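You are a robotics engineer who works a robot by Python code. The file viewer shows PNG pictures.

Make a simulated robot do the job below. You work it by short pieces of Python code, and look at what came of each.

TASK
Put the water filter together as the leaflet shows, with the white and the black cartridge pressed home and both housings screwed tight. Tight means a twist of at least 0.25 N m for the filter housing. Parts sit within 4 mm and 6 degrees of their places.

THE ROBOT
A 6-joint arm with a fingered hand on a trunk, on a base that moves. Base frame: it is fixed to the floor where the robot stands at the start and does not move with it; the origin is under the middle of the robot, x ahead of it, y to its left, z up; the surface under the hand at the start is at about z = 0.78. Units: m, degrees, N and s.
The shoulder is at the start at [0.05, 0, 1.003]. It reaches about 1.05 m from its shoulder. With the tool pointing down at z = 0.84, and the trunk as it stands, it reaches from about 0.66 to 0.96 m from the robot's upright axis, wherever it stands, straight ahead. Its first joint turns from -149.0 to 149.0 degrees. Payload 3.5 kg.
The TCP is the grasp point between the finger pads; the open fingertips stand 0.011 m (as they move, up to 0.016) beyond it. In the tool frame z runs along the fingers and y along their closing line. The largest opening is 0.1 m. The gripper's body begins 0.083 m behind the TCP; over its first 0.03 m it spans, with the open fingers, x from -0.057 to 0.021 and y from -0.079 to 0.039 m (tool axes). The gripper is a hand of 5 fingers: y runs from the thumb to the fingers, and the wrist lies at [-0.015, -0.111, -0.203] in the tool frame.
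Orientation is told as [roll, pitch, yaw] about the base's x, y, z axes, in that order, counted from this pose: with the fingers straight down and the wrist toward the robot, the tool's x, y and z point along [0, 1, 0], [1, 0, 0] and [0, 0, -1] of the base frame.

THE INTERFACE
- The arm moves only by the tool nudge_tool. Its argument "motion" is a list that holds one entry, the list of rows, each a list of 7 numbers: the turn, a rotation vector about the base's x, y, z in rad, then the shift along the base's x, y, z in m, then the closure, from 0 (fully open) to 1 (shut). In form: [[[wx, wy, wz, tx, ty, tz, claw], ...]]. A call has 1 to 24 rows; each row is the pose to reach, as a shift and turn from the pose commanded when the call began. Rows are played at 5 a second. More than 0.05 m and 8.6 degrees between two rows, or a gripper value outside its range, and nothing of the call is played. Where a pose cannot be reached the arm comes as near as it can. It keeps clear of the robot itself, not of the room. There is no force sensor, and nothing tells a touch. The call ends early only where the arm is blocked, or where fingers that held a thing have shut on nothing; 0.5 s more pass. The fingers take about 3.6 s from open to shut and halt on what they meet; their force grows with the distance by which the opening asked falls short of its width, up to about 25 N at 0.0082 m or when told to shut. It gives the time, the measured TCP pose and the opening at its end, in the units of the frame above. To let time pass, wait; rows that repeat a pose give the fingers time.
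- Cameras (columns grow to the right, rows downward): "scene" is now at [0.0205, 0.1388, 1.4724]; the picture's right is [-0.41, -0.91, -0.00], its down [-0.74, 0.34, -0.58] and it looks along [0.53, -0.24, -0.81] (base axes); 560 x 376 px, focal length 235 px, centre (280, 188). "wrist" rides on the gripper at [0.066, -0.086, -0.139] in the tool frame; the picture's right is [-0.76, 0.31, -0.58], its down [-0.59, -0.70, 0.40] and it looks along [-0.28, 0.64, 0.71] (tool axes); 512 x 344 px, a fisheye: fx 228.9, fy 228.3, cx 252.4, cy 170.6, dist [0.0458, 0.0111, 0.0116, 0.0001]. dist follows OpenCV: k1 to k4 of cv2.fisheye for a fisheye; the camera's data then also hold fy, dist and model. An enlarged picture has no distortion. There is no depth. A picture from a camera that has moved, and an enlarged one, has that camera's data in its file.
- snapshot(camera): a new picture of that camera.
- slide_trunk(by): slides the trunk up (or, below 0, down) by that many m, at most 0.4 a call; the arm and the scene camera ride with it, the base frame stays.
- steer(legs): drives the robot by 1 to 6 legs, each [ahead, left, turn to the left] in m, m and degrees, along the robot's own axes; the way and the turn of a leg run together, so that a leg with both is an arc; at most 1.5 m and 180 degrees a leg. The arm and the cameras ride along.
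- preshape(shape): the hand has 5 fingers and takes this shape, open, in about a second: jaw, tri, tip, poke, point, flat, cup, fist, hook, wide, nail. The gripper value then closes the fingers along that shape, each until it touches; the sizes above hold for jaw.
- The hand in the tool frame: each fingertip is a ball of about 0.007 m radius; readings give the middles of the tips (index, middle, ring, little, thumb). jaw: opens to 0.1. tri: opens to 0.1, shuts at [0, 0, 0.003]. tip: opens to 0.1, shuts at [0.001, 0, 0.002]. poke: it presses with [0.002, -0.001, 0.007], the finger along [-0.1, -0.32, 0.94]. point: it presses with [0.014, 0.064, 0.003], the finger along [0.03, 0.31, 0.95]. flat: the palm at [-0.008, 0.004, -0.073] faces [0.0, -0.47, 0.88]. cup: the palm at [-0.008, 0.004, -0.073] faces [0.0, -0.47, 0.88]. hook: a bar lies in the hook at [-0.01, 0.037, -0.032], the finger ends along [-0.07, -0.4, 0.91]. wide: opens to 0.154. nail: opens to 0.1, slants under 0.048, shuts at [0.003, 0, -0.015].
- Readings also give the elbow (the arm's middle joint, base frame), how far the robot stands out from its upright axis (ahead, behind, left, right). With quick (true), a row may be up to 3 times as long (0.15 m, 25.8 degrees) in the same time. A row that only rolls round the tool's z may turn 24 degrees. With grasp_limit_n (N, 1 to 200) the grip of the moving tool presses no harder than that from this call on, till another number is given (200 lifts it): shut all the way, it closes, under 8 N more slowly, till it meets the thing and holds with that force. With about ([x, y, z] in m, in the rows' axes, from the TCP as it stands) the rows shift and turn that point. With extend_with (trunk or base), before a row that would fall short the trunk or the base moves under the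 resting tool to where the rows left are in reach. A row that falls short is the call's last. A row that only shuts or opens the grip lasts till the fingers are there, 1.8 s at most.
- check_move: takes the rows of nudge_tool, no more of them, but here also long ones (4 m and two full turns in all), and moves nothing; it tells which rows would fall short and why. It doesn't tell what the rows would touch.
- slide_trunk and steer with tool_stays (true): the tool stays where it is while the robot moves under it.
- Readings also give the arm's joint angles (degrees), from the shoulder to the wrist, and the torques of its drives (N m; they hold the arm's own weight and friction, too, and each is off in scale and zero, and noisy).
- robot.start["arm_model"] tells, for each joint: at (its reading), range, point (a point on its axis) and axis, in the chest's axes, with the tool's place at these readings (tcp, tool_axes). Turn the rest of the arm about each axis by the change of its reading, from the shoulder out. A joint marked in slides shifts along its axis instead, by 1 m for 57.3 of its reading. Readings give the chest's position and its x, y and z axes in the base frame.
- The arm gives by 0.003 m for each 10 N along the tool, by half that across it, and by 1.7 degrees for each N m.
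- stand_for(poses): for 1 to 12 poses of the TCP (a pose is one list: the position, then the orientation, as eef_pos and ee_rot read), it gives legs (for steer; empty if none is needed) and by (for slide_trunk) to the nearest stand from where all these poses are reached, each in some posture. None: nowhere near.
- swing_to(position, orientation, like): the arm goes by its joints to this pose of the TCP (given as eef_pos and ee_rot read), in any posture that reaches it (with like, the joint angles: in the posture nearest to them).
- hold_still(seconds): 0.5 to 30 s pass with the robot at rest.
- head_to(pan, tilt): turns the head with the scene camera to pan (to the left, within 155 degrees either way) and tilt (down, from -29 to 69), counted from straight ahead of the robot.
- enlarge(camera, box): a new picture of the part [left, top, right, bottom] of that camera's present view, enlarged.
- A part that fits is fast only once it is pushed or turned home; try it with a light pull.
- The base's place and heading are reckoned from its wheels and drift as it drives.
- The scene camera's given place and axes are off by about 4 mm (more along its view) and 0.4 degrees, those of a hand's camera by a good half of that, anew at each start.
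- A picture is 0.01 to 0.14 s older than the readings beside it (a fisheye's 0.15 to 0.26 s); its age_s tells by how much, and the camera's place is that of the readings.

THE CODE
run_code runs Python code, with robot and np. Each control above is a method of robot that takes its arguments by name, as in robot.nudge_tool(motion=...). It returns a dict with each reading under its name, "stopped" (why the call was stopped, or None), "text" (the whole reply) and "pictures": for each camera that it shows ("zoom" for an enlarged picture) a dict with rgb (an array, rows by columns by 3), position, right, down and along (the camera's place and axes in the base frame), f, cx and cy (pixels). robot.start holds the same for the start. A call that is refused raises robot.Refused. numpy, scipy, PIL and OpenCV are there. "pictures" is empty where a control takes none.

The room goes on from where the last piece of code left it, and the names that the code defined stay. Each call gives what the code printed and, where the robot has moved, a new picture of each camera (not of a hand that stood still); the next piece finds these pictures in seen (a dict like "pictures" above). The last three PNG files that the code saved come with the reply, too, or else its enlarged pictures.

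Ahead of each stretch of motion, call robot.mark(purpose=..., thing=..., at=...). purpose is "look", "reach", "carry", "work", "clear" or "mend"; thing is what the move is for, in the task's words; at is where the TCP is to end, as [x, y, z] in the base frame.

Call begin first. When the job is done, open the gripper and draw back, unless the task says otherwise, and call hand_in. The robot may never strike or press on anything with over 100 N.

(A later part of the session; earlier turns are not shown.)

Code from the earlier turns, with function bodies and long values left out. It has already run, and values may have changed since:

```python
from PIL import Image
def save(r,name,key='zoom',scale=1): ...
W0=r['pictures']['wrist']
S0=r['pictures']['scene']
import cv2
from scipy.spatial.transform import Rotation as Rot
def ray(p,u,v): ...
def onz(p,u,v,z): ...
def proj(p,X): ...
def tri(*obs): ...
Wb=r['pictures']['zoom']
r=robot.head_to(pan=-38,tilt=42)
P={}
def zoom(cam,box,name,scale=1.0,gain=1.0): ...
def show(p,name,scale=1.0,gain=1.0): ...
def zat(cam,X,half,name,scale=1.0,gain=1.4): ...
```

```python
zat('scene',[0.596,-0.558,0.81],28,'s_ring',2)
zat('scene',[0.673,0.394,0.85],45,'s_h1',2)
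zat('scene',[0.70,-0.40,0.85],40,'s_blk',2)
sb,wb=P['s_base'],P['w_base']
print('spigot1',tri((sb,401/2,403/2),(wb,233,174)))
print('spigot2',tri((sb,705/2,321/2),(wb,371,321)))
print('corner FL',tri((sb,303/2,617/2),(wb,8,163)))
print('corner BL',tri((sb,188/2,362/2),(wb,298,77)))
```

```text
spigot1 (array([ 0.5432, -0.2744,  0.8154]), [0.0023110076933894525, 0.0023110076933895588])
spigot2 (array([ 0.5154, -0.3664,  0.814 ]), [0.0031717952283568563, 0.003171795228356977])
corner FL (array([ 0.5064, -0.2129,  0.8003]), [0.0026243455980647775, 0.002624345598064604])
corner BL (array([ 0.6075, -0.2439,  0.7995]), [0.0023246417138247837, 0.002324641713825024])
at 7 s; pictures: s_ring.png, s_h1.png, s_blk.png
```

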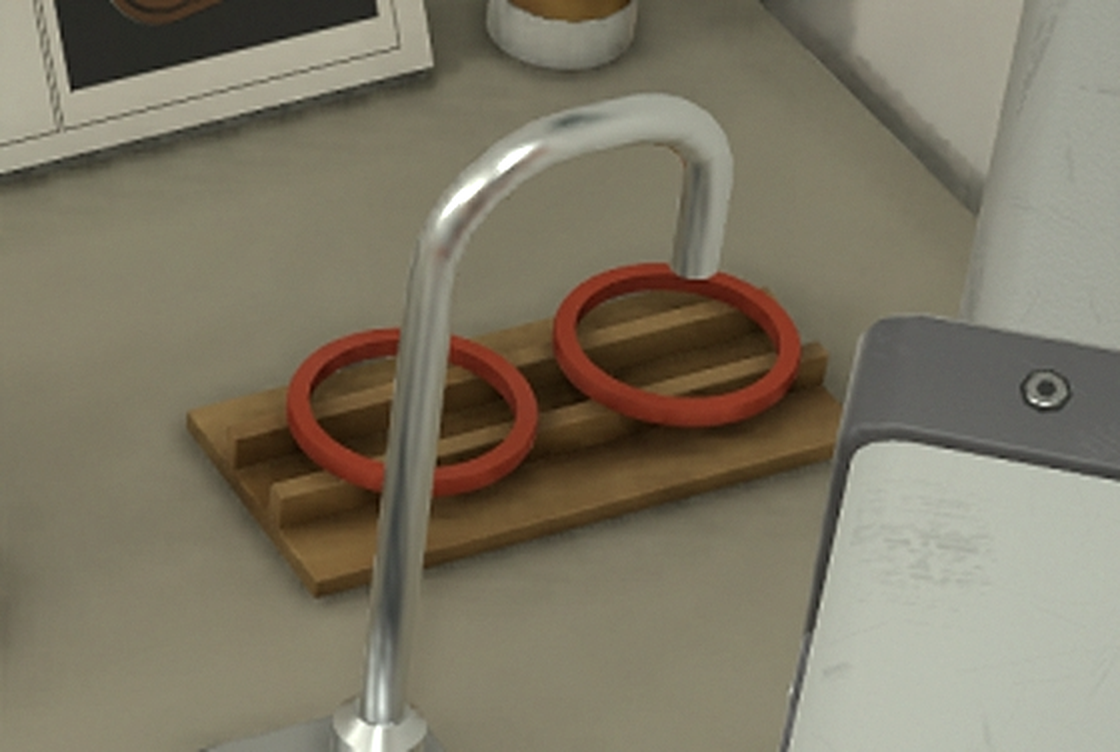

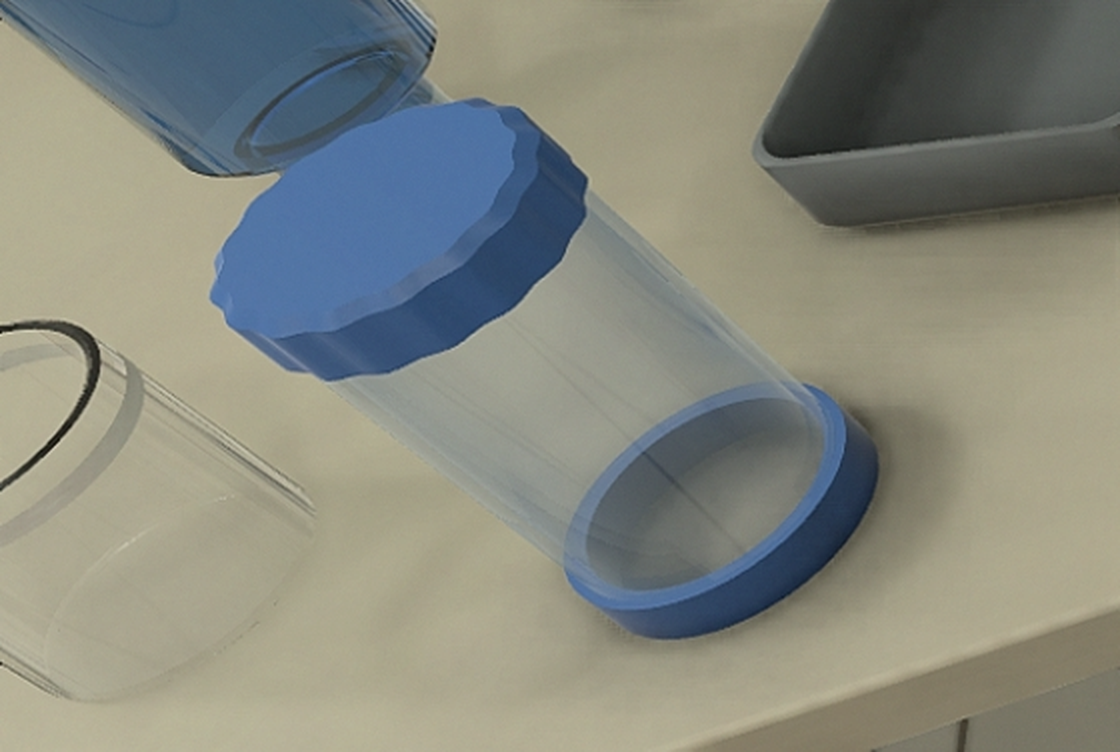

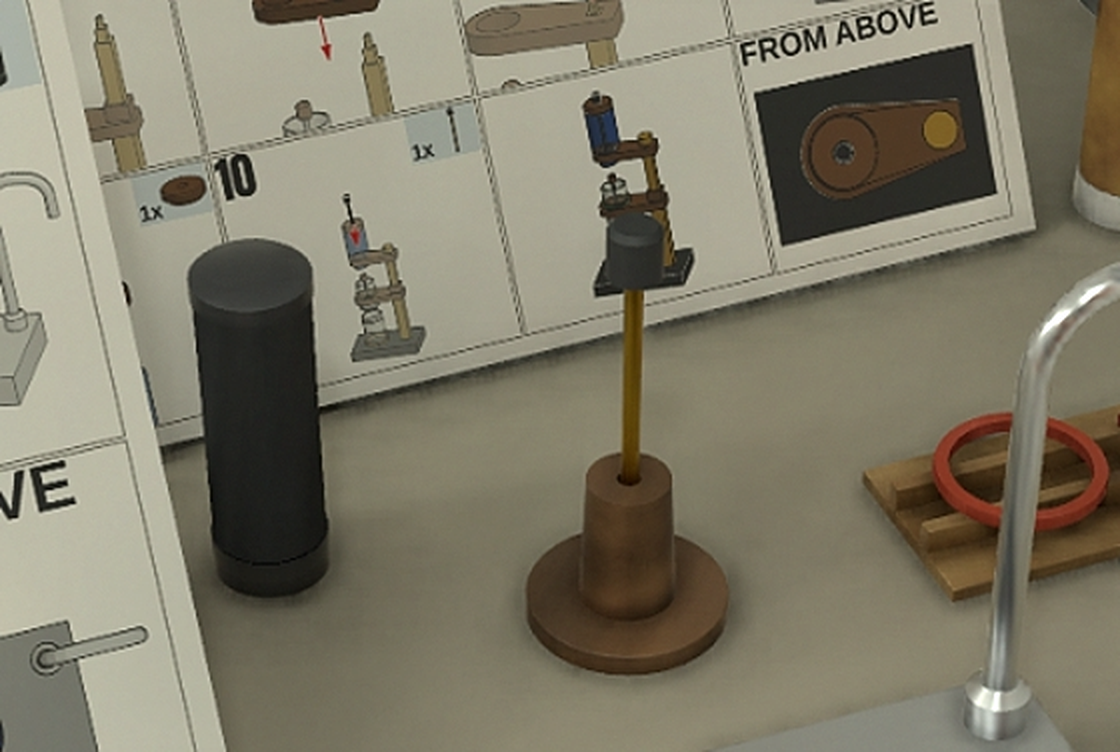

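```python
sr,wr,sk,sh=P['s_ring'],P['w_ring'],P['s_blk'],P['s_h1']
print('ring1',tri((sr,413/2,403/2),(wr,294,151)))
print('ring2',tri((sr,677/2,336/2),(wr,431,300)))
print('tray FL',tri((sr,316/2,587/2),(wr,126,143)))
print('tray BL',tri((sr,189/2,412/2),(wr,270,19)))
print('spout end',tri((sr,695/2,268/2),(wr,92,351)))
print('tap top',tri((sr,590/2,122/2),(W0,148,221)))
print('tap foot',tri((sb,860/2,195/2),(W0,122,230.5)))
print('needle top',tri((sk,635/2,228/2),(W0,167,132)))
print('black top',tri((sk,251/2,268/2),(W0,154.5,86)))
print('base bottom FL', onz(sb,310/2,682/2,0.771))
# heights with a vertical line
def zon(p,u,v,xy):
    o,d=ray(p,u,v); t=((np.array(xy)-o[:2])@d[:2])/(d[:2]@d[:2]); return o+t*d
print('FL bottom',zon(sb,310/2,682/2,[0.5064,-0.2129]),'top',zon(sb,303/2,617/2,[0.5064,-0.2129]))
print('rim c',zon(sb,401/2,398/2,[0.5432,-0.2744]))
for z in (0.817,):
    print('socket OD',np.linalg.norm(onz(sb,315/2,410/2,z)-onz(sb,487/2,405/2,z)),'ID',np.linalg.norm(onz(sb,326/2,400/2,z)-onz(sb,476/2,396/2,z)),'spigot',np.linalg.norm(onz(sb,380/2,420/2,z)-onz(sb,423/2,420/2,z)))
z=0.79
print('ring OD',np.linalg.norm(onz(wr,213,151,z)-onz(wr,376,151,z)),'ID',np.linalg.norm(onz(wr,229,151,z)-onz(wr,363,151,z)))
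print('black D',np.linalg.norm(onz(sk,188/2,272/2,.885)-onz(sk,314/2,270/2,.885)))
print('housing bottom ring centre',onz(sh,705/2,495/2,0.787))
c=onz(sh,705/2,495/2,0.787)
print('housing top',zon(sh,368/2,215/2,c[:2]))
for (u,v) in [(566,560),(600,607),(700,595),(845,430),(800,383),(690,403)]: print(np.linalg.norm(onz(sh,u/2,v/2,.787)-c),end=' ')
print()
for (u,v) in [(586,545),(630,590),(720,565),(826,435),(780,398),(680,425)]: print(np.linalg.norm(onz(sh,u/2,v/2,.787)-c),end=' ')
```

```text
ring1 (array([ 0.6289, -0.5487,  0.7846]), [0.0026835459040320288, 0.002683545904031886])
ring2 (array([ 0.6099, -0.6213,  0.7824]), [0.0034646188494875125, 0.003464618849487583])
tray FL (array([ 0.6067, -0.4986,  0.7674]), [0.003044687984125433, 0.0030446879841254056])
tray BL (array([ 0.6759, -0.5188,  0.7669]), [0.002239733656407539, 0.0022397336564075705])
spout end (array([ 0.5123, -0.5018,  0.9154]), [0.003103842429013733, 0.0031038424290135112])
tap top (array([ 0.5197, -0.4655,  0.9644]), [0.0012515996283835628, 0.0012515996283835765])
tap foot (array([ 0.5285, -0.4412,  0.8129]), [0.0033551483106803613, 0.0033551483106801956])
needle top (array([ 0.6738, -0.4109,  0.9158]), [0.001481275813565893, 0.001481275813565843])
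black top (array([ 0.7628, -0.326 ,  0.8891]), [0.0007788236156464274, 0.0007788236156462837])
base bottom FL [ 0.5097 -0.2138  0.771 ]
FL bottom [ 0.507 -0.212  0.775] top [ 0.5076 -0.2111  0.8026]
rim c [ 0.5443 -0.2729  0.8192]
socket OD 0.04890840751311021 ID 0.04277669860296253 spigot 0.012175188207512391
ring OD 0.06112911502557808 ID 0.050300999348855215
black D 0.04005222031873549
housing bottom ring centre [0.6772 0.3957 0.787 ]
housing top [0.6772 0.3957 0.9162]
0.028783533266365076 0.02908118734766736 0.029183992639280468 0.02999341397294376 0.03028394266048605 0.031087158686095025 
0.024723354376151314 0.024112959474993496 0.02321718795507264 0.025960968822306134 0.02585175169929119 0.025804006691413174
at 7 s; pictures: none, as the robot has not moved
```

```python
AM=robot.start['arm_model']
q0=np.array(AM['at']);PT=np.array(AM['point']);AX=np.array(AM['axis']);RNG=np.array(AM['range'])
T0=np.array(AM['tcp']);R0m=np.array(AM['tool_axes']).T
RD=np.array([[0,1,0],[1,0,0],[0,0,-1.]]).T
def Rtool(rpy): return Rot.from_euler('xyz',rpy,degrees=True).as_matrix()@RD
def fk(q):
    R=np.eye(3);t=np.zeros(3);fr=[]
    for i in range(7):
        d=q[i]-q0[i]
        if i!=2:
            a=AX[i]/np.linalg.norm(AX[i])
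            if AM['slides'][i]: t=t+R@(a*d/57.3)
            else:
                Ri=Rot.from_rotvec(a*np.radians(d)).as_matrix(); t=t+R@(PT[i]-Ri@PT[i]);R=R@Ri
        fr.append((R,t))
    return R@T0+t,R@R0m,fr
from scipy.optimize import least_squares
def ik(pc,Rc,qi):
    idx=[0,1,3,4,5,6]
    def f(x):
        q=np.zeros(7);q[idx]=x;p,R,_=fk(q)
        return np.r_[(p-pc)*10,Rot.from_matrix(R@Rc.T).as_rotvec()]
    s=least_squares(f,np.array(qi,float)[idx],method='lm');q=np.zeros(7);q[idx]=s.x;return q
TH=np.radians(-16.5);U=np.array([np.cos(TH),np.sin(TH),0]);V=np.array([-np.sin(TH),np.cos(TH),0]);Z=np.array([0,0,1.])
def uv(X): X=np.array(X);return np.array([X@U,X@V,X[2]])
def xyz(u,v,z): return u*U+v*V+z*Z
chest=np.array([-0.0006,-0.0016,1.0031])
for name,X in dict(ring1=[0.629,-0.549,0.79],ring2=[0.61,-0.621,0.79],s1=[0.543,-0.274,0.81],s2=[0.515,-0.366,0.81],h1=[0.543,-0.274,0.94]).items():
  for dz in (0.1,0.2):
    for sgn in (1,-1):
      q=q0.copy();out=[]
      for yaw in range(0,230,15):
        q=ik(np.array(X)-chest-[0,0,dz],Rtool([0,0,sgn*yaw]),q)
        ok=np.all((q>=RNG[:,0]-1e-6)&(q<=RNG[:,1]+1e-6))
        if ok: out.append(sgn*yaw)
        if name=='ring1' and dz==0.2 and yaw%30==0: print(sgn*yaw,q.round(0))
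      print(name,dz,out)
zat('scene',[0.47,-0.52,1.19],55,'s_hand',2,1.8)
```

```text
ring1 0.1 [0, 15, 30]
ring1 0.1 [0, -15, -30, -45, -60, -75, -90, -105, -120, -135]
0 [ 50.  74.   0.  16.  35. -54. -66.]
30 [ 52.  75.   0.  19.  39. -73. -93.]
60 [  51.   76.    0.   22.   34.  -91. -115.]
90 [  48.   77.    0.   25.   25. -105. -138.]
120 [  45.   77.    0.   26.   10. -113. -164.]
150 [  41.   77.    0.   26.   -7. -113. -192.]
180 [  38.   76.    0.   24.  -22. -106. -218.]
210 [  36.   76.    0.   21.  -33.  -92. -242.]
ring1 0.2 [0, 15]
0 [ 50.  74.   0.  16.  35. -54. -66.]
-30 [ 47.  73.   0.  14.  16. -38. -26.]
-60 [ 42.  73.   0.  14. -17. -39.  28.]
-90 [ 38.  74.   0.  15. -36. -55.  68.]
-120 [ 36.  75.   0.  18. -38. -74.  95.]
-150 [ 36.  76.   0.  21. -33. -92. 118.]
-180 [  38.   76.    0.   24.  -22. -106.  142.]
-210 [  41.   77.    0.   26.   -7. -113.  168.]
ring1 0.2 [0, -15, -30, -45, -60, -75, -90, -105, -120]
ring2 0.1 [0]
ring2 0.1 [0, -15, -30, -45, -60, -75, -90, -105, -120]
ring2 0.2 [0]
ring2 0.2 [0, -15, -30, -45, -60, -75, -90, -105]
s1 0.1 [0, 15, 30, 45, 60, 75, 90, 105]
s1 0.1 [0, -75, -90, -105, -120, -135, -150, -165]
s1 0.2 [0, 15, 30, 45, 60, 75, 90, 105, 120, 135]
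s1 0.2 [0, -15, -30, -45, -60, -75, -90, -105, -120, -135, -150, -165, -180, -195]
s2 0.1 [0, 15, 30, 45, 60, 75, 90, 105]
s2 0.1 [0, -15, -30, -45, -60, -75, -90, -105, -120, -135, -150, -165, -180]
s2 0.2 [0, 15, 30, 45, 60, 75, 90, 105, 120]
s2 0.2 [0, -15, -30, -45, -60, -75, -90, -105, -120, -135, -150, -165, -180, -195]
h1 0.1 [15, 30, 45, 60, 75, 90]
h1 0.1 [-75, -90, -105, -120, -135]
h1 0.2 [0, 15, 30, 45, 60, 75, 90, 105]
h1 0.2 [0, -75, -90, -105, -120, -135, -150, -165]
at 7 s; pictures: s_hand.png
```

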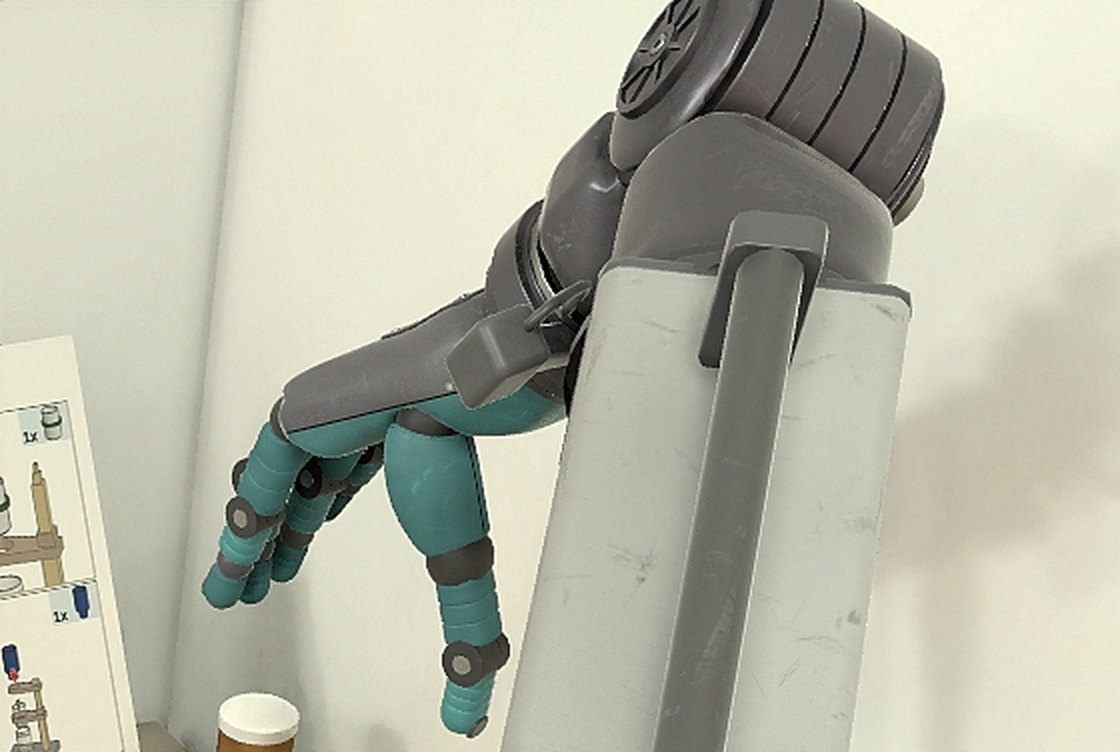

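```python
robot.mark(purpose='reach',thing='sealing ring',at=[0.531,-0.5187,1.0835])
r=robot.slide_trunk(by=0.2,tool_stays=True); print(r['text'])
last=r
zat('scene',[0.95,-0.05,0.95],90,'s_behind',2,1.4)
zat('scene',[0.53,-0.32,0.81],35,'s_base2',2)
zat('scene',[0.596,-0.558,0.81],35,'s_ring2',2)
```

```text
clock: 10.1
eef_pos: [0.5304, -0.5196, 1.0814]
ee_rot: [0.2, -0.1, 0.0]
gripper_width: 0.0997
shape: jaw
fingertips: [[0.006, 0.056, -0.0002], [-0.0104, 0.0572, 0.0044], [-0.0279, 0.0564, 0.0001], [-0.0438, 0.0532, -0.0213], [0.0003, -0.0585, 0.0036]]
joint angles: [55.2, 97.3, 0.0, 10.1, 30.7, -76.2, -57.0]
joint torques: [1.19, 20.09, 0.03, 2.77, 0.62, 0.63, 0.16]
elbow: [0.3651, -0.4517, 1.2701]
trunk travel left (down, up): [-0.698, 0.012]
robot x, y, heading: [-0.0001, -0.0, -0.1]
stands out: [0.602, 0.31, 0.31, 0.586]
chest position: [-0.0022, -0.0013, 1.2014]
chest axes: [[1.0, 0.0, 0.001], [0.0, 1.0, 0.0005], [-0.001, -0.0005, 1.0]]
head pan, tilt: [-37.9, 42.0]
at 10 s; pictures: scene, wrist, s_behind.png, s_base2.png, s_ring2.png
```

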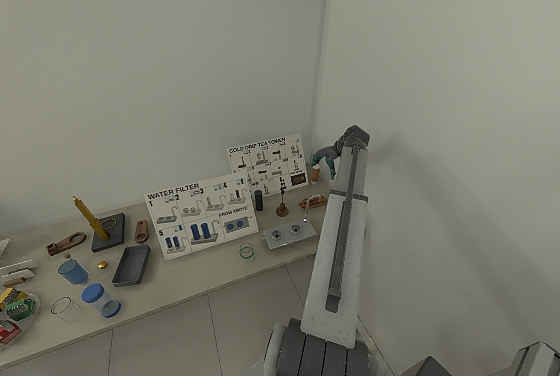

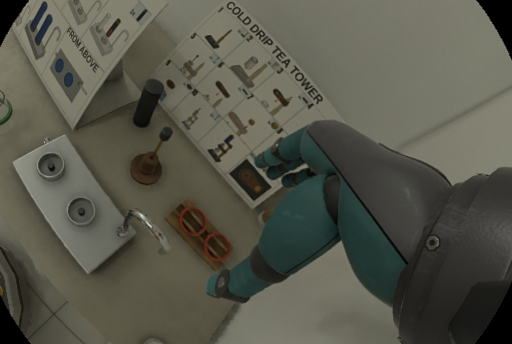

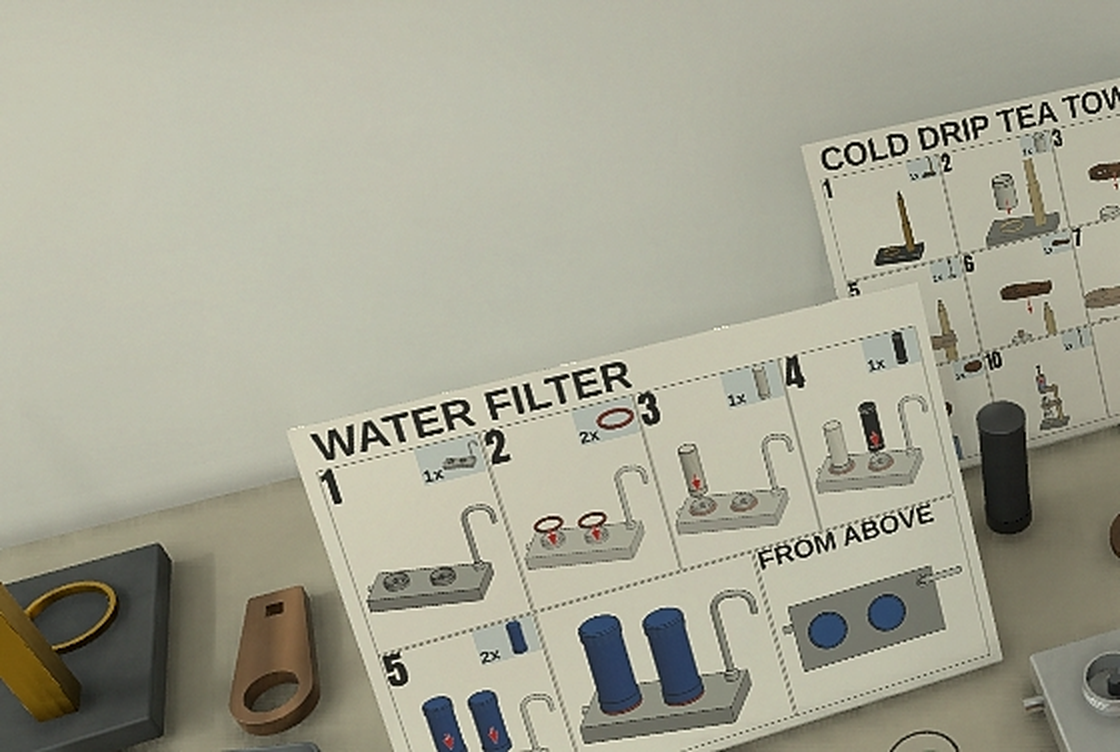

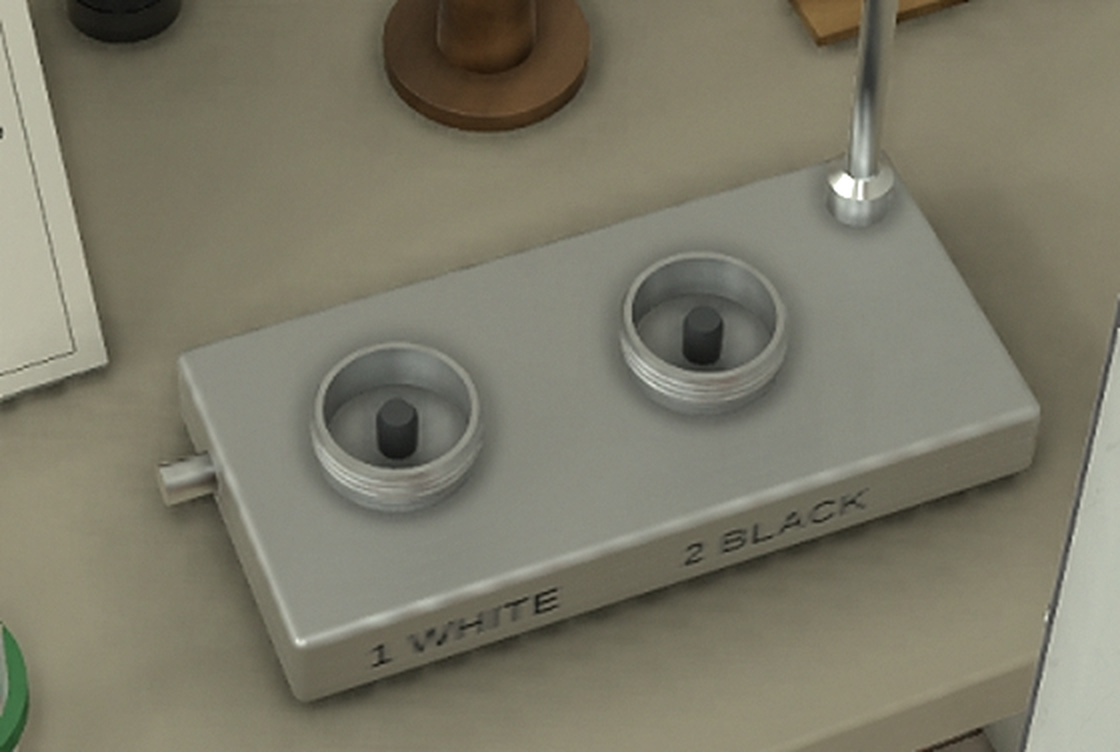

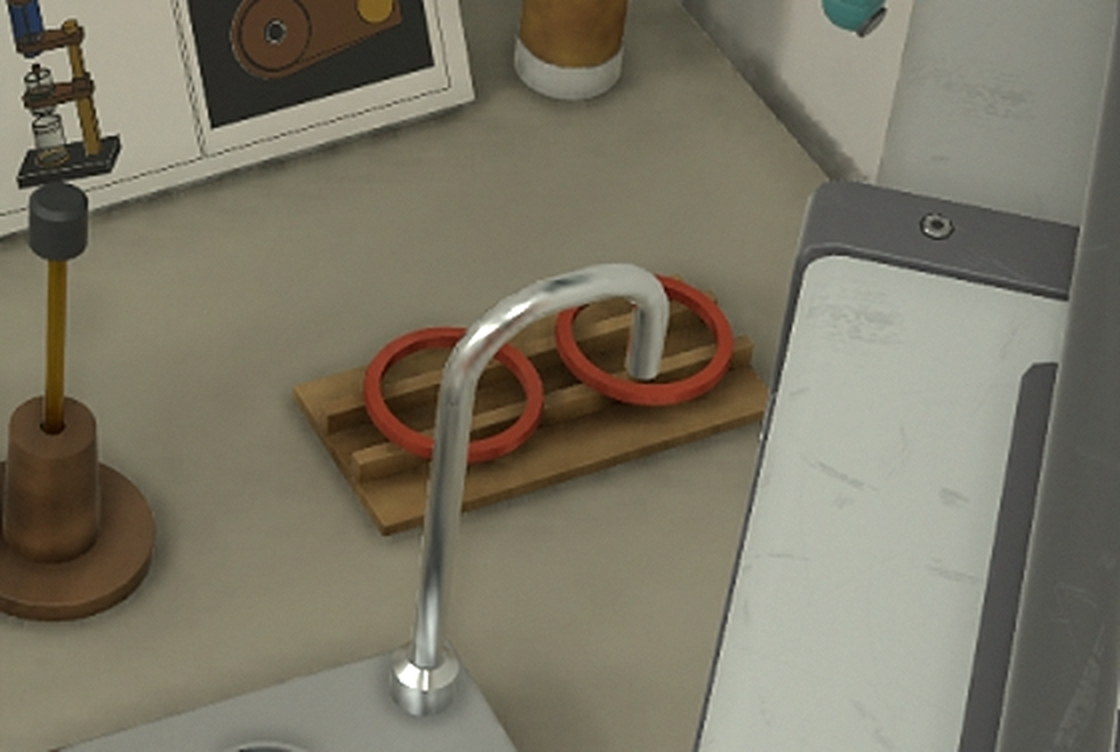

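```python
from scipy.spatial.transform import Slerp
# free pictures from this pose for calibration
zat('wrist',[0.5432,-0.2744,0.818],22,'wA_s1');zat('wrist',[0.5154,-0.3664,0.818],22,'wA_s2');zat('wrist',[0.62,-0.585,0.787],40,'wA_r')
class St: pass
st=St(); st.p=np.array(last['eef_pos'],float); st.R=Rtool(last['ee_rot']); st.c=0.0
def brief(r):
    print('t',r['clock'],'pos',r['eef_pos'],'rot',r['ee_rot'],'w',r['gripper_width'],'stopped',r['stopped'])
    print(' q',r['joint angles'],'tau',r['joint torques'],' meas-cmd mm',((np.array(r['eef_pos'])-st.p)*1000).round(1),'deg',np.degrees(Rot.from_matrix(Rtool(r['ee_rot'])@st.R.T).as_rotvec()).round(1))
def plan(wps,step=0.04,astep=7.5,blend=0.04,ease=True):
    """wps: list of (pos, rpy or R or None, claw or None); smooth rows"""
    Ps=[st.p];Rs=[st.R];Cs=[st.c]
    for p,o,c in wps:
        Ps.append(Ps[-1] if p is None else np.array(p,float))
        Rs.append(Rs[-1] if o is None else (np.array(o) if np.ndim(o)==2 else Rtool(o)))
        Cs.append(Cs[-1] if c is None else c)
    Ps=np.array(Ps)
    L=[max(np.linalg.norm(Ps[i+1]-Ps[i])/step,np.degrees(Rot.from_matrix(Rs[i+1]@Rs[i].T).magnitude())/astep,abs(Cs[i+1]-Cs[i])/0.06,1e-3) for i in range(len(wps))]
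    s=np.r_[0,np.cumsum(L)];S=s[-1]
    n=int(np.ceil(S+(1 if ease and S>1.5 else 0)))
    w=np.ones(n)
    if ease and S>1.5: w[0]=0.55;w[-1]=0.45
    ts=np.cumsum(w)/w.sum()*S; ts[-1]=S
    sl=Slerp(s,Rot.from_matrix(Rs));out=[]
    for t in ts:
        h=min(blend/step,t,S-t); tt=np.linspace(t-h,t+h,9)
        p=np.array([np.interp(tt,s,Ps[:,k]).mean() for k in range(3)])
        out.append((p,sl(min(t,S)).as_matrix(),float(np.interp(t,s,Cs))))
    return out
def torows(poses): return [[*map(float,Rot.from_matrix(R@st.R.T).as_rotvec()),*map(float,p-st.p),float(c)] for p,R,c in poses]
def play(poses,**kw):
    global last
    for i in range(0,len(poses),24):
        ch=poses[i:i+24]
        r=robot.nudge_tool(motion=[torows(ch)],**kw); last=r
        st.p,st.R,st.c=ch[-1][0].copy(),ch[-1][1].copy(),ch[-1][2]
        brief(r)
        if r['stopped'] or 'short' in r['text']: print(r['text']); break
    return r
def go(wps,step=0.04,astep=7.5,blend=0.04,ease=True,**kw): return play(plan(wps,step,astep,blend,ease),**kw)
def chk(poses):
    q=np.array(last['joint angles']);cp=np.array(last['chest position']);CA=np.array(last['chest axes']);Q=[]
    for p,R,c in poses:
        q=ik(CA@(p-cp),CA@R,q);Q.append(q)
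    Q=np.array(Q);ok=np.all((Q>=RNG[:,0]-1e-6)&(Q<=RNG[:,1]+1e-6))
    print('n',len(poses),'ok',ok,'min',Q.min(0).round(1),'max',Q.max(0).round(1));return ok
tgt=[0.609,-0.619,0.90]
robot.mark(purpose='reach',thing='sealing ring',at=[0.609,-0.619,0.79])
last=robot.preshape(shape='tri');print(last['fingertips'])
pl=plan([([0.605,-0.613,0.99],[0,0,-3],0.1),(tgt,[0,0,-3],0.2)])
if chk(pl): r=play(pl); print(r['text'])
zat('wrist',[0.5432,-0.2744,0.818],22,'wB_s1');zat('wrist',[0.5154,-0.3664,0.818],22,'wB_s2');zat('wrist',[0.62,-0.585,0.787],60,'wB_r',1.5)
```

```text
[[0.0077, 0.0557, 0.0002], [-0.0086, 0.0574, 0.0042], [-0.0237, -0.0137, -0.0336], [-0.0341, -0.0141, -0.0418], [0.0003, -0.0585, 0.0036]]
n 8 ok True min [ 54.4  82.7   0.   10.8  30.7 -75.  -61.7] max [ 55.2  96.1   0.   17.1  32.3 -61.7 -57.2]
t 13.7 pos [0.6103, -0.6172, 0.9017] rot [-0.2, 0.0, -3.1] w 0.0761 stopped None
 q [54.3, 82.9, 0.0, 17.0, 32.0, -61.7, -61.4] tau [1.01, 23.56, 0.06, -4.39, 0.53, 0.75, 0.09]  meas-cmd mm [1.3 1.8 1.7] deg [-0.2  0.  -0.1]
clock: 13.7
eef_pos: [0.6103, -0.6172, 0.9017]
ee_rot: [-0.2, 0.0, -3.1]
gripper_width: 0.0761
shape: tri
fingertips: [[0.0092, 0.0461, 0.0021], [-0.0089, 0.0467, 0.0037], [-0.0236, -0.017, -0.041], [-0.0335, -0.0159, -0.0493], [-0.0003, -0.0476, 0.0032]]
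joint angles: [54.3, 82.9, 0.0, 17.0, 32.0, -61.7, -61.4]
joint torques: [1.01, 23.56, 0.06, -4.39, 0.53, 0.75, 0.09]
elbow: [0.4415, -0.5467, 1.1192]
joints allow a turn about the tool's z of: [120.0, -20.0]
trunk travel left (down, up): [-0.698, 0.012]
robot x, y, heading: [-0.0001, -0.0, -0.1]
stands out: [0.679, 0.31, 0.31, 0.681]
chest position: [-0.002, -0.0015, 1.2014]
chest axes: [[1.0, 0.0, 0.0008], [0.0, 1.0, 0.0007], [-0.0008, -0.0007, 1.0]]
head pan, tilt: [-37.9, 42.0]
Traceback (most recent call last):
  File "code13", line 51, in <module>
    zat('wrist',[0.5432,-0.2744,0.818],22,'wB_s1');zat('wrist',[0.5154,-0.3664,0.818],22,'wB_s2');zat('wrist',[0.62,-0.585,0.787],60,'wB_r',1.5)
    ~~~^^^^^^^^^^^^^^^^^^^^^^^^^^^^^^^^^^^^^^^^^^^
  File "code8", line 17, in zat
    return zoom(cam,box,name,scale,gain)
  File "code8", line 5, in zoom
    r=robot.enlarge(camera=cam,box=[float(b) for b in box]); p=r['pictures']['zoom']; P[name]=p
Refused: -81.52779773872581 is not a number from 0 to 512
at 14 s; pictures: scene, wrist, wA_s1.png, wA_s2.png, wA_r.png
```

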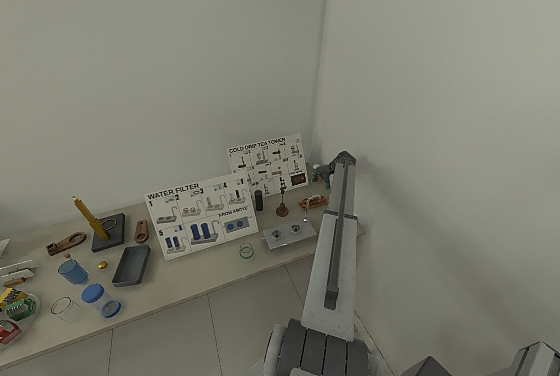

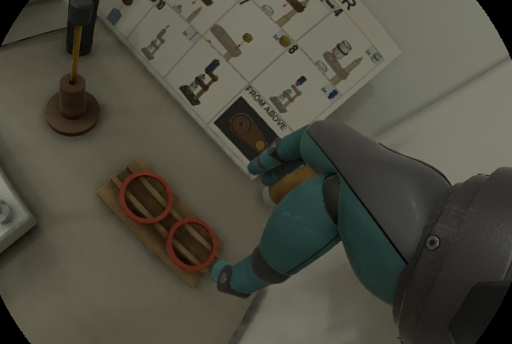

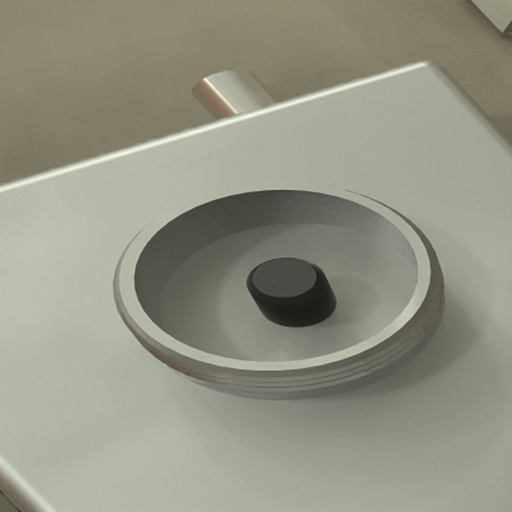

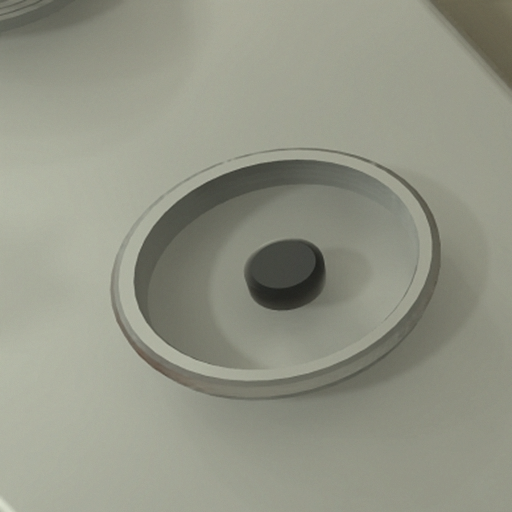

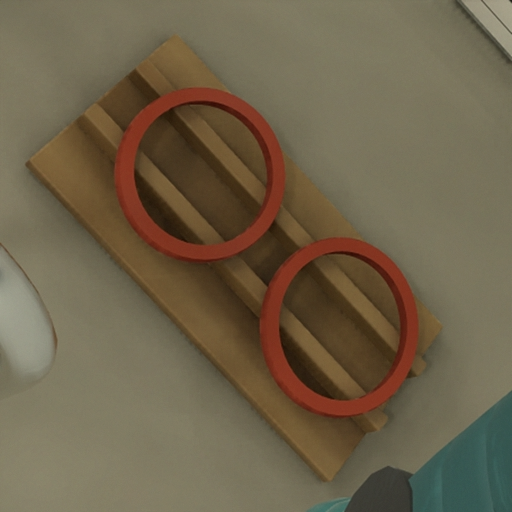

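```python
st.p=st.p+np.array([0.001,0.0013,0.0019]); st.R=Rtool([-0.15,0.05,-3.05])
def zat(cam,X,half,name,scale=1.0,gain=1.4):
    p=robot.snapshot(camera=cam)['pictures'][cam]
    u,v=proj(p,X)[0]; H,W=p['rgb'].shape[:2]
    hv=half*(376/560 if cam=='scene' else 1)
    box=[max(0,u-half),max(0,v-hv),min(W,u+half),min(H,v+hv)]
    if box[2]-box[0]<8 or box[3]-box[1]<8: print(name,'out of view',u,v); return None
    return zoom(cam,box,name,scale,gain)
zat('wrist',[0.62,-0.585,0.787],60,'wB_r',1.5)
from scipy import ndimage as ndi
def rays(p,uvs,dx=None):
    uvs=np.atleast_2d(uvs)
    Rc=np.c_[p['right'],p['down'],p['along']];o=np.array(p['position'],float)
    u_,_,vt=np.linalg.svd(Rc);Rc=u_@vt
    if dx is not None:
        o=o+Rc@dx[:3]; Rc=Rc@Rot.from_rotvec(dx[3:]).as_matrix()
    d=np.c_[(uvs[:,0]-p['cx'])/p['f'],(uvs[:,1]-p['cy'])/p['f'],np.ones(len(uvs))]@Rc.T
    return o,d/np.linalg.norm(d,axis=1)[:,None]
def redmap(p):
    a=np.asarray(p['rgb']).astype(float); return (a[...,0]-1.7*a[...,1]+0.3*a[...,2])
def circ(C,r,ang): return np.array(C)+np.c_[r*np.cos(ang),r*np.sin(ang),0*ang*r]
def ring_edges(p,C,thr=18):
    m=ndi.gaussian_filter(redmap(p),0.6);out=[];inn=[]
    for a in np.radians(np.arange(0,360,5)):
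        rr=np.linspace(0.015,0.040,251);px=proj(p,circ(C,rr,np.full(251,a)))
        val=ndi.map_coordinates(m,[px[:,1],px[:,0]],order=1,cval=-50)
        lab,n=ndi.label(val>thr)
        if n==0: continue
        k=1+np.argmax(ndi.sum(val>thr,lab,range(1,n+1)));ii=np.where(lab==k)[0]
        if len(ii)<35 or ii[0]==0 or ii[-1]==250: continue
        inn.append(px[ii[0]]);out.append(px[ii[-1]])
    return np.array(out),np.array(inn)
OBS=[]
def drawpts(name,pts,scale=2,gain=1.4,fn=None,col=(0,255,0)):
    a=np.clip(np.asarray(P[name]['rgb']).astype(float)*gain,0,255).astype(np.uint8);a=cv2.resize(a,None,fx=scale,fy=scale,interpolation=cv2.INTER_CUBIC)
    for u,v in pts:
        if abs(u)<5000 and abs(v)<5000: cv2.circle(a,(int(round((u+.5)*scale-.5)),int(round((v+.5)*scale-.5))),1,col,-1)
    Image.fromarray(a).save(fn or name+'_o.png')
for nm in ['s_ring','s_ring2','w_ring','wA_r','wB_r']:
    allp=[]
    for ob,C in dict(ring1=[0.6289,-0.5487,0.785],ring2=[0.6099,-0.6213,0.785]).items():
        o,i=ring_edges(P[nm],C); c=onz(P[nm],*np.r_[o,i].mean(0),0.785) if nm[0]=='w' else C
        o,i=ring_edges(P[nm],c)
        OBS.append((nm,ob,'out',o));OBS.append((nm,ob,'in',i));allp+=list(o)+list(i);print(nm,ob,len(o),c)
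    if nm in('s_ring2','wB_r'): drawpts(nm,allp)
```

```text
s_ring ring1 61 [0.6289, -0.5487, 0.785]
s_ring ring2 72 [0.6099, -0.6213, 0.785]
s_ring2 ring1 60 [0.6289, -0.5487, 0.785]
s_ring2 ring2 43 [0.6099, -0.6213, 0.785]
w_ring ring1 72 [ 0.627  -0.5493  0.785 ]
w_ring ring2 72 [ 0.6074 -0.6213  0.785 ]
wA_r ring1 72 [ 0.6272 -0.5499  0.785 ]
wA_r ring2 72 [ 0.6076 -0.6219  0.785 ]
wB_r ring1 72 [ 0.6263 -0.5482  0.785 ]
wB_r ring2 72 [ 0.6064 -0.6209  0.785 ]
at 14 s; pictures: wB_r.png, s_ring2_o.png, wB_r_o.png
```

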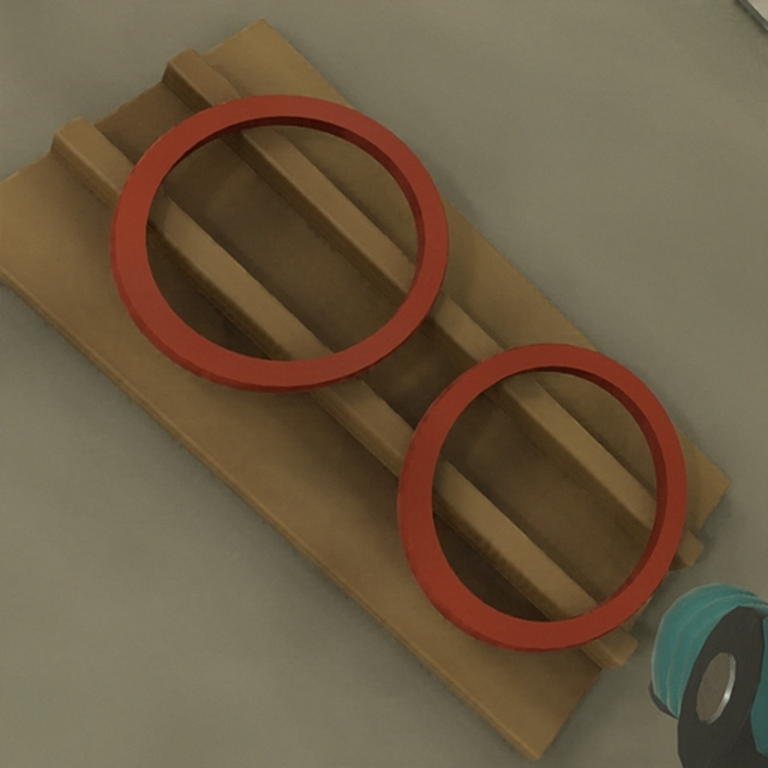

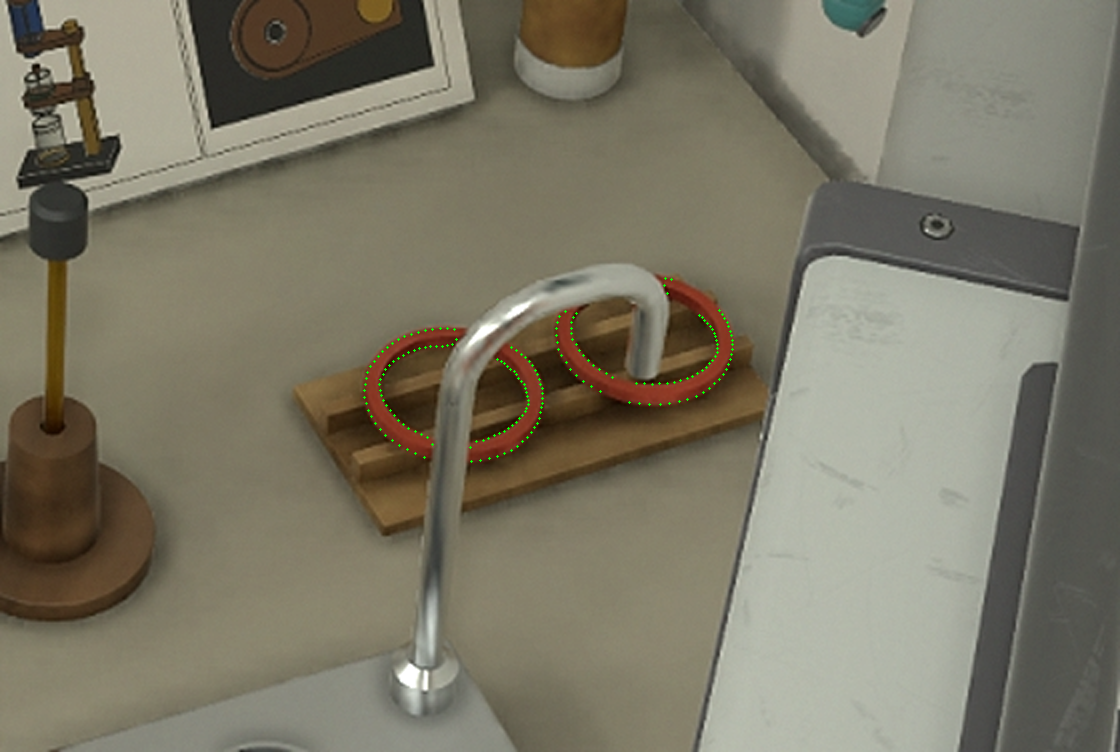

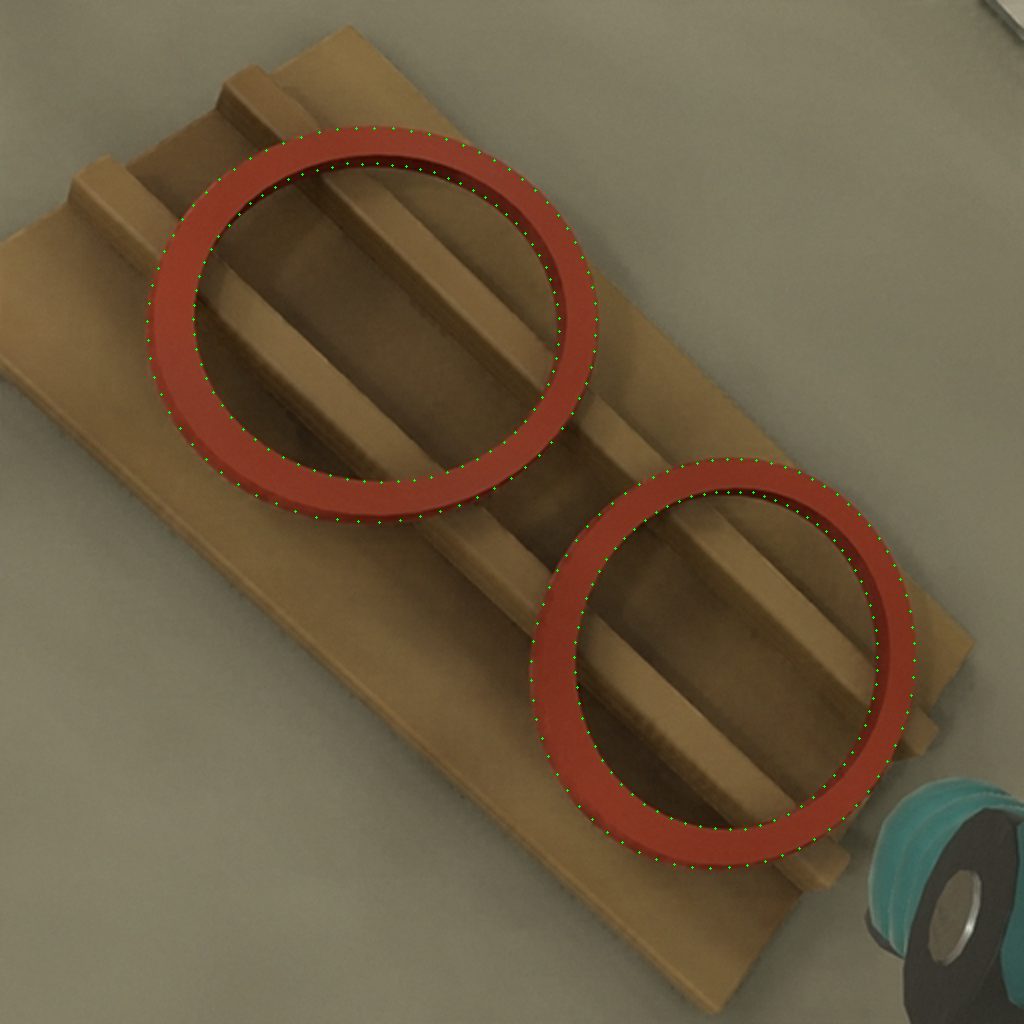

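```python
def gray(p): return np.asarray(p['rgb']).astype(float).mean(2)
def fitc(xy):
    f=lambda x:np.hypot(xy[:,0]-x[0],xy[:,1]-x[1])-x[2]
    c=xy.mean(0);s=least_squares(f,[c[0],c[1],np.hypot(*(xy-c).T).mean()]);s=least_squares(f,s.x,loss='cauchy',f_scale=0.0002);return s.x,f(s.x)
def polar_edges(p,C,r,sign,img=None,wins=(0.004,0.002,0.001,0.0007),angs=np.arange(0,360,5),sig=0.8,minq=0.25):
    m=ndi.gaussian_filter(gray(p) if img is None else img,sig);C=np.array(C,float)
    for w in wins:
        pts=[];xy=[];gs=[]
        for a in np.radians(angs):
            rr=np.linspace(r-w,r+w,161);X=circ(C,rr,np.full(161,a));px=proj(p,X)
            if px.min()<2 or px[:,0].max()>m.shape[1]-3 or px[:,1].max()>m.shape[0]-3: continue
            val=ndi.map_coordinates(m,[px[:,1],px[:,0]],order=3,prefilter=False);g=np.gradient(val);g=np.abs(g) if sign==0 else sign*g;k=np.argmax(g)
            if 0<k<160: pts.append(px[k]);xy.append(X[k,:2]);gs.append(g[k])
        pts,xy,gs=map(np.array,(pts,xy,gs));ok=gs>minq*np.percentile(gs,85);pts,xy=pts[ok],xy[ok]
        x,res=fitc(xy);C[:2]=x[:2];r=x[2]
    ok=np.abs(res)<0.0004
    return pts[ok],C,r
for nm,ob,(u,v) in [('s_base','s1',(200.5,199)),('s_base','s2',(352.5,158)),('s_base2','s1',(198.5,203.5)),('s_base2','s2',(351.5,157.5)),('w_base','s1',(228,173)),('w_base','s2',(368,320)),('wA_s1','s1',(276,276)),('wA_s2','s2',(277,265))]:
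    pts,C,r=polar_edges(P[nm],onz(P[nm],u,v,0.819),0.0213,1,wins=(0.002,0.001,0.0007));print(nm,ob,len(pts),C,r);OBS.append((nm,ob,'rim',pts))
PAR=dict(ring1=[0.627,-0.549],ring2=[0.607,-0.621],rz=[0.787],ro=[0.031],ri=[0.025],rh=[0.005],s1=[0.543,-0.275],s2=[0.515,-0.367],sz=[0.819],sr=[0.0213],cw=[0]*6,cs=[0]*6)
def posekey(p): return tuple(np.round(p['position'],4))
def dist_at(o,d,z,c):
    X=o+d*((z-o[2])/d[:,2])[:,None];return np.hypot(X[:,0]-c[0],X[:,1]-c[1])
EXTRA=[]
def bundle(verbose=True):
    keys=sorted({posekey(P[o[0]]) for o in OBS})
    for k in keys: PAR.setdefault(k,[0]*6)
    names=list(PAR);sz=[len(PAR[n]) for n in names];off=np.r_[0,np.cumsum(sz)]
    def un(x): return {n:x[off[i]:off[i+1]] for i,n in enumerate(names)}
    def f(x,rep=False):
        A=un(x);res=[A['cw']/np.r_[[.0015,.0015,.003],[.003]*3],A['cs']/np.r_[[.003,.003,.005],[.006]*3]]
        for k in names:
            if isinstance(k,tuple): res.append(A[k]/np.r_[[.00025]*3,[.0009]*3])
        for nm,ob,kind,pts in OBS:
            p=P[nm];o,d=rays(p,pts,A['c'+nm[0]]+A[posekey(p)])
            if kind in('out','in'):
                a=dist_at(o,d,A['rz'][0],A[ob]);b=dist_at(o,d,A['rz'][0]-A['rh'][0],A[ob])
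                e=np.minimum(a,b)-A['ro'][0] if kind=='out' else np.maximum(a,b)-A['ri'][0]
                e=e/0.0004
            elif kind=='rim': e=(dist_at(o,d,A['sz'][0],A[ob])-A['sr'][0])/0.0003
            elif kind=='pt':
                X=A[ob]-o;e=(X-d[0]*(X@d[0]))/0.0004
            if nm[0]=='s': e=e/2
            if rep: print(nm,ob,kind,'rms %.2f'%np.sqrt(np.mean(e**2)),end='; ')
            res.append(e)
        for g in EXTRA: res.append(g(A))
        return np.concatenate(res)
    x0=np.concatenate([np.array(PAR[n],float) for n in names])
    s=least_squares(f,x0,loss='soft_l1',f_scale=1.5,x_scale=0.001)
    A=un(s.x);sd=un(np.sqrt(np.diag(np.linalg.pinv(s.jac.T@s.jac))))
    for n in names:
        PAR[n]=A[n]
        if not isinstance(n,tuple) and verbose: print(n,A[n].round(5),'+-',sd[n].round(4))
    print('pose noise',np.array([A[k] for k in keys]).std(0).round(5),'cost',s.cost)
bundle()
def tips(r=None):
    r=r or last;return np.array(r['eef_pos'])+np.array(r['fingertips'])@Rtool(r['ee_rot']).T
def sphere_px(p,X,r):
    d=X-np.array(p['position']);D=np.linalg.norm(d);d/=D;a=np.cross(d,[0,0,1.]);a/=np.linalg.norm(a);b=np.cross(d,a);t=np.radians(np.arange(0,360,10));rr=r*D/np.sqrt(D*D-r*r)
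    return proj(p,X+rr*(np.outer(np.cos(t),a)+np.outer(np.sin(t),b)))
T=tips()
zat('wrist',T[4],25,'wB_th');drawpts('wB_th',sphere_px(P['wB_th'],T[4],0.007),scale=1,gain=1.8)
zat('wrist',T[0],25,'wB_ix');drawpts('wB_ix',np.r_[sphere_px(P['wB_ix'],T[0],0.007),sphere_px(P['wB_ix'],T[1],0.007)],scale=1,gain=1.8)
```

```text
s_base s1 68 [ 0.5449 -0.2729  0.819 ] 0.02110288859299668
s_base s2 69 [ 0.5164 -0.3633  0.819 ] 0.02106678363435495
s_base2 s1 67 [ 0.545  -0.2718  0.819 ] 0.021119676085593845
s_base2 s2 68 [ 0.5166 -0.3623  0.819 ] 0.021083056896076625
w_base s1 68 [ 0.5406 -0.2764  0.819 ] 0.02144100528368718
w_base s2 69 [ 0.5124 -0.3686  0.819 ] 0.021432597096219856
wA_s1 s1 63 [ 0.5409 -0.2774  0.819 ] 0.021445378028274287
wA_s2 s2 50 [ 0.5126 -0.3698  0.819 ] 0.02150530970814143
ring1 [ 0.6224 -0.5488] +- [0.0021 0.0017]
ring2 [ 0.6025 -0.618 ] +- [0.0021 0.0018]
rz [0.7997] +- [0.0023]
ro [0.0294] +- [0.0001]
ri [0.0248] +- [0.0001]
rh [0.0038] +- [0.0001]
s1 [ 0.5413 -0.2803] +- [0.0022 0.0017]
s2 [ 0.5132 -0.3708] +- [0.0021 0.0017]
sz [0.8261] +- [0.0023]
sr [0.0211] +- [0.]
cw [-0.0006 -0.0007  0.0004 -0.0006  0.0044  0.0026] +- [0.0014 0.0015 0.0026 0.0016 0.0019 0.0022]
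cs [ 0.0037 -0.0004 -0.0006  0.0057  0.0044 -0.0025] +- [0.0024 0.0019 0.0029 0.0016 0.0019 0.002 ]
pose noise [0.0002 0.0001 0.     0.0003 0.0005 0.0004] cost 157.4464690334454
at 14 s; pictures: wB_th_o.png, wB_ix.png, wB_ix_o.png
```

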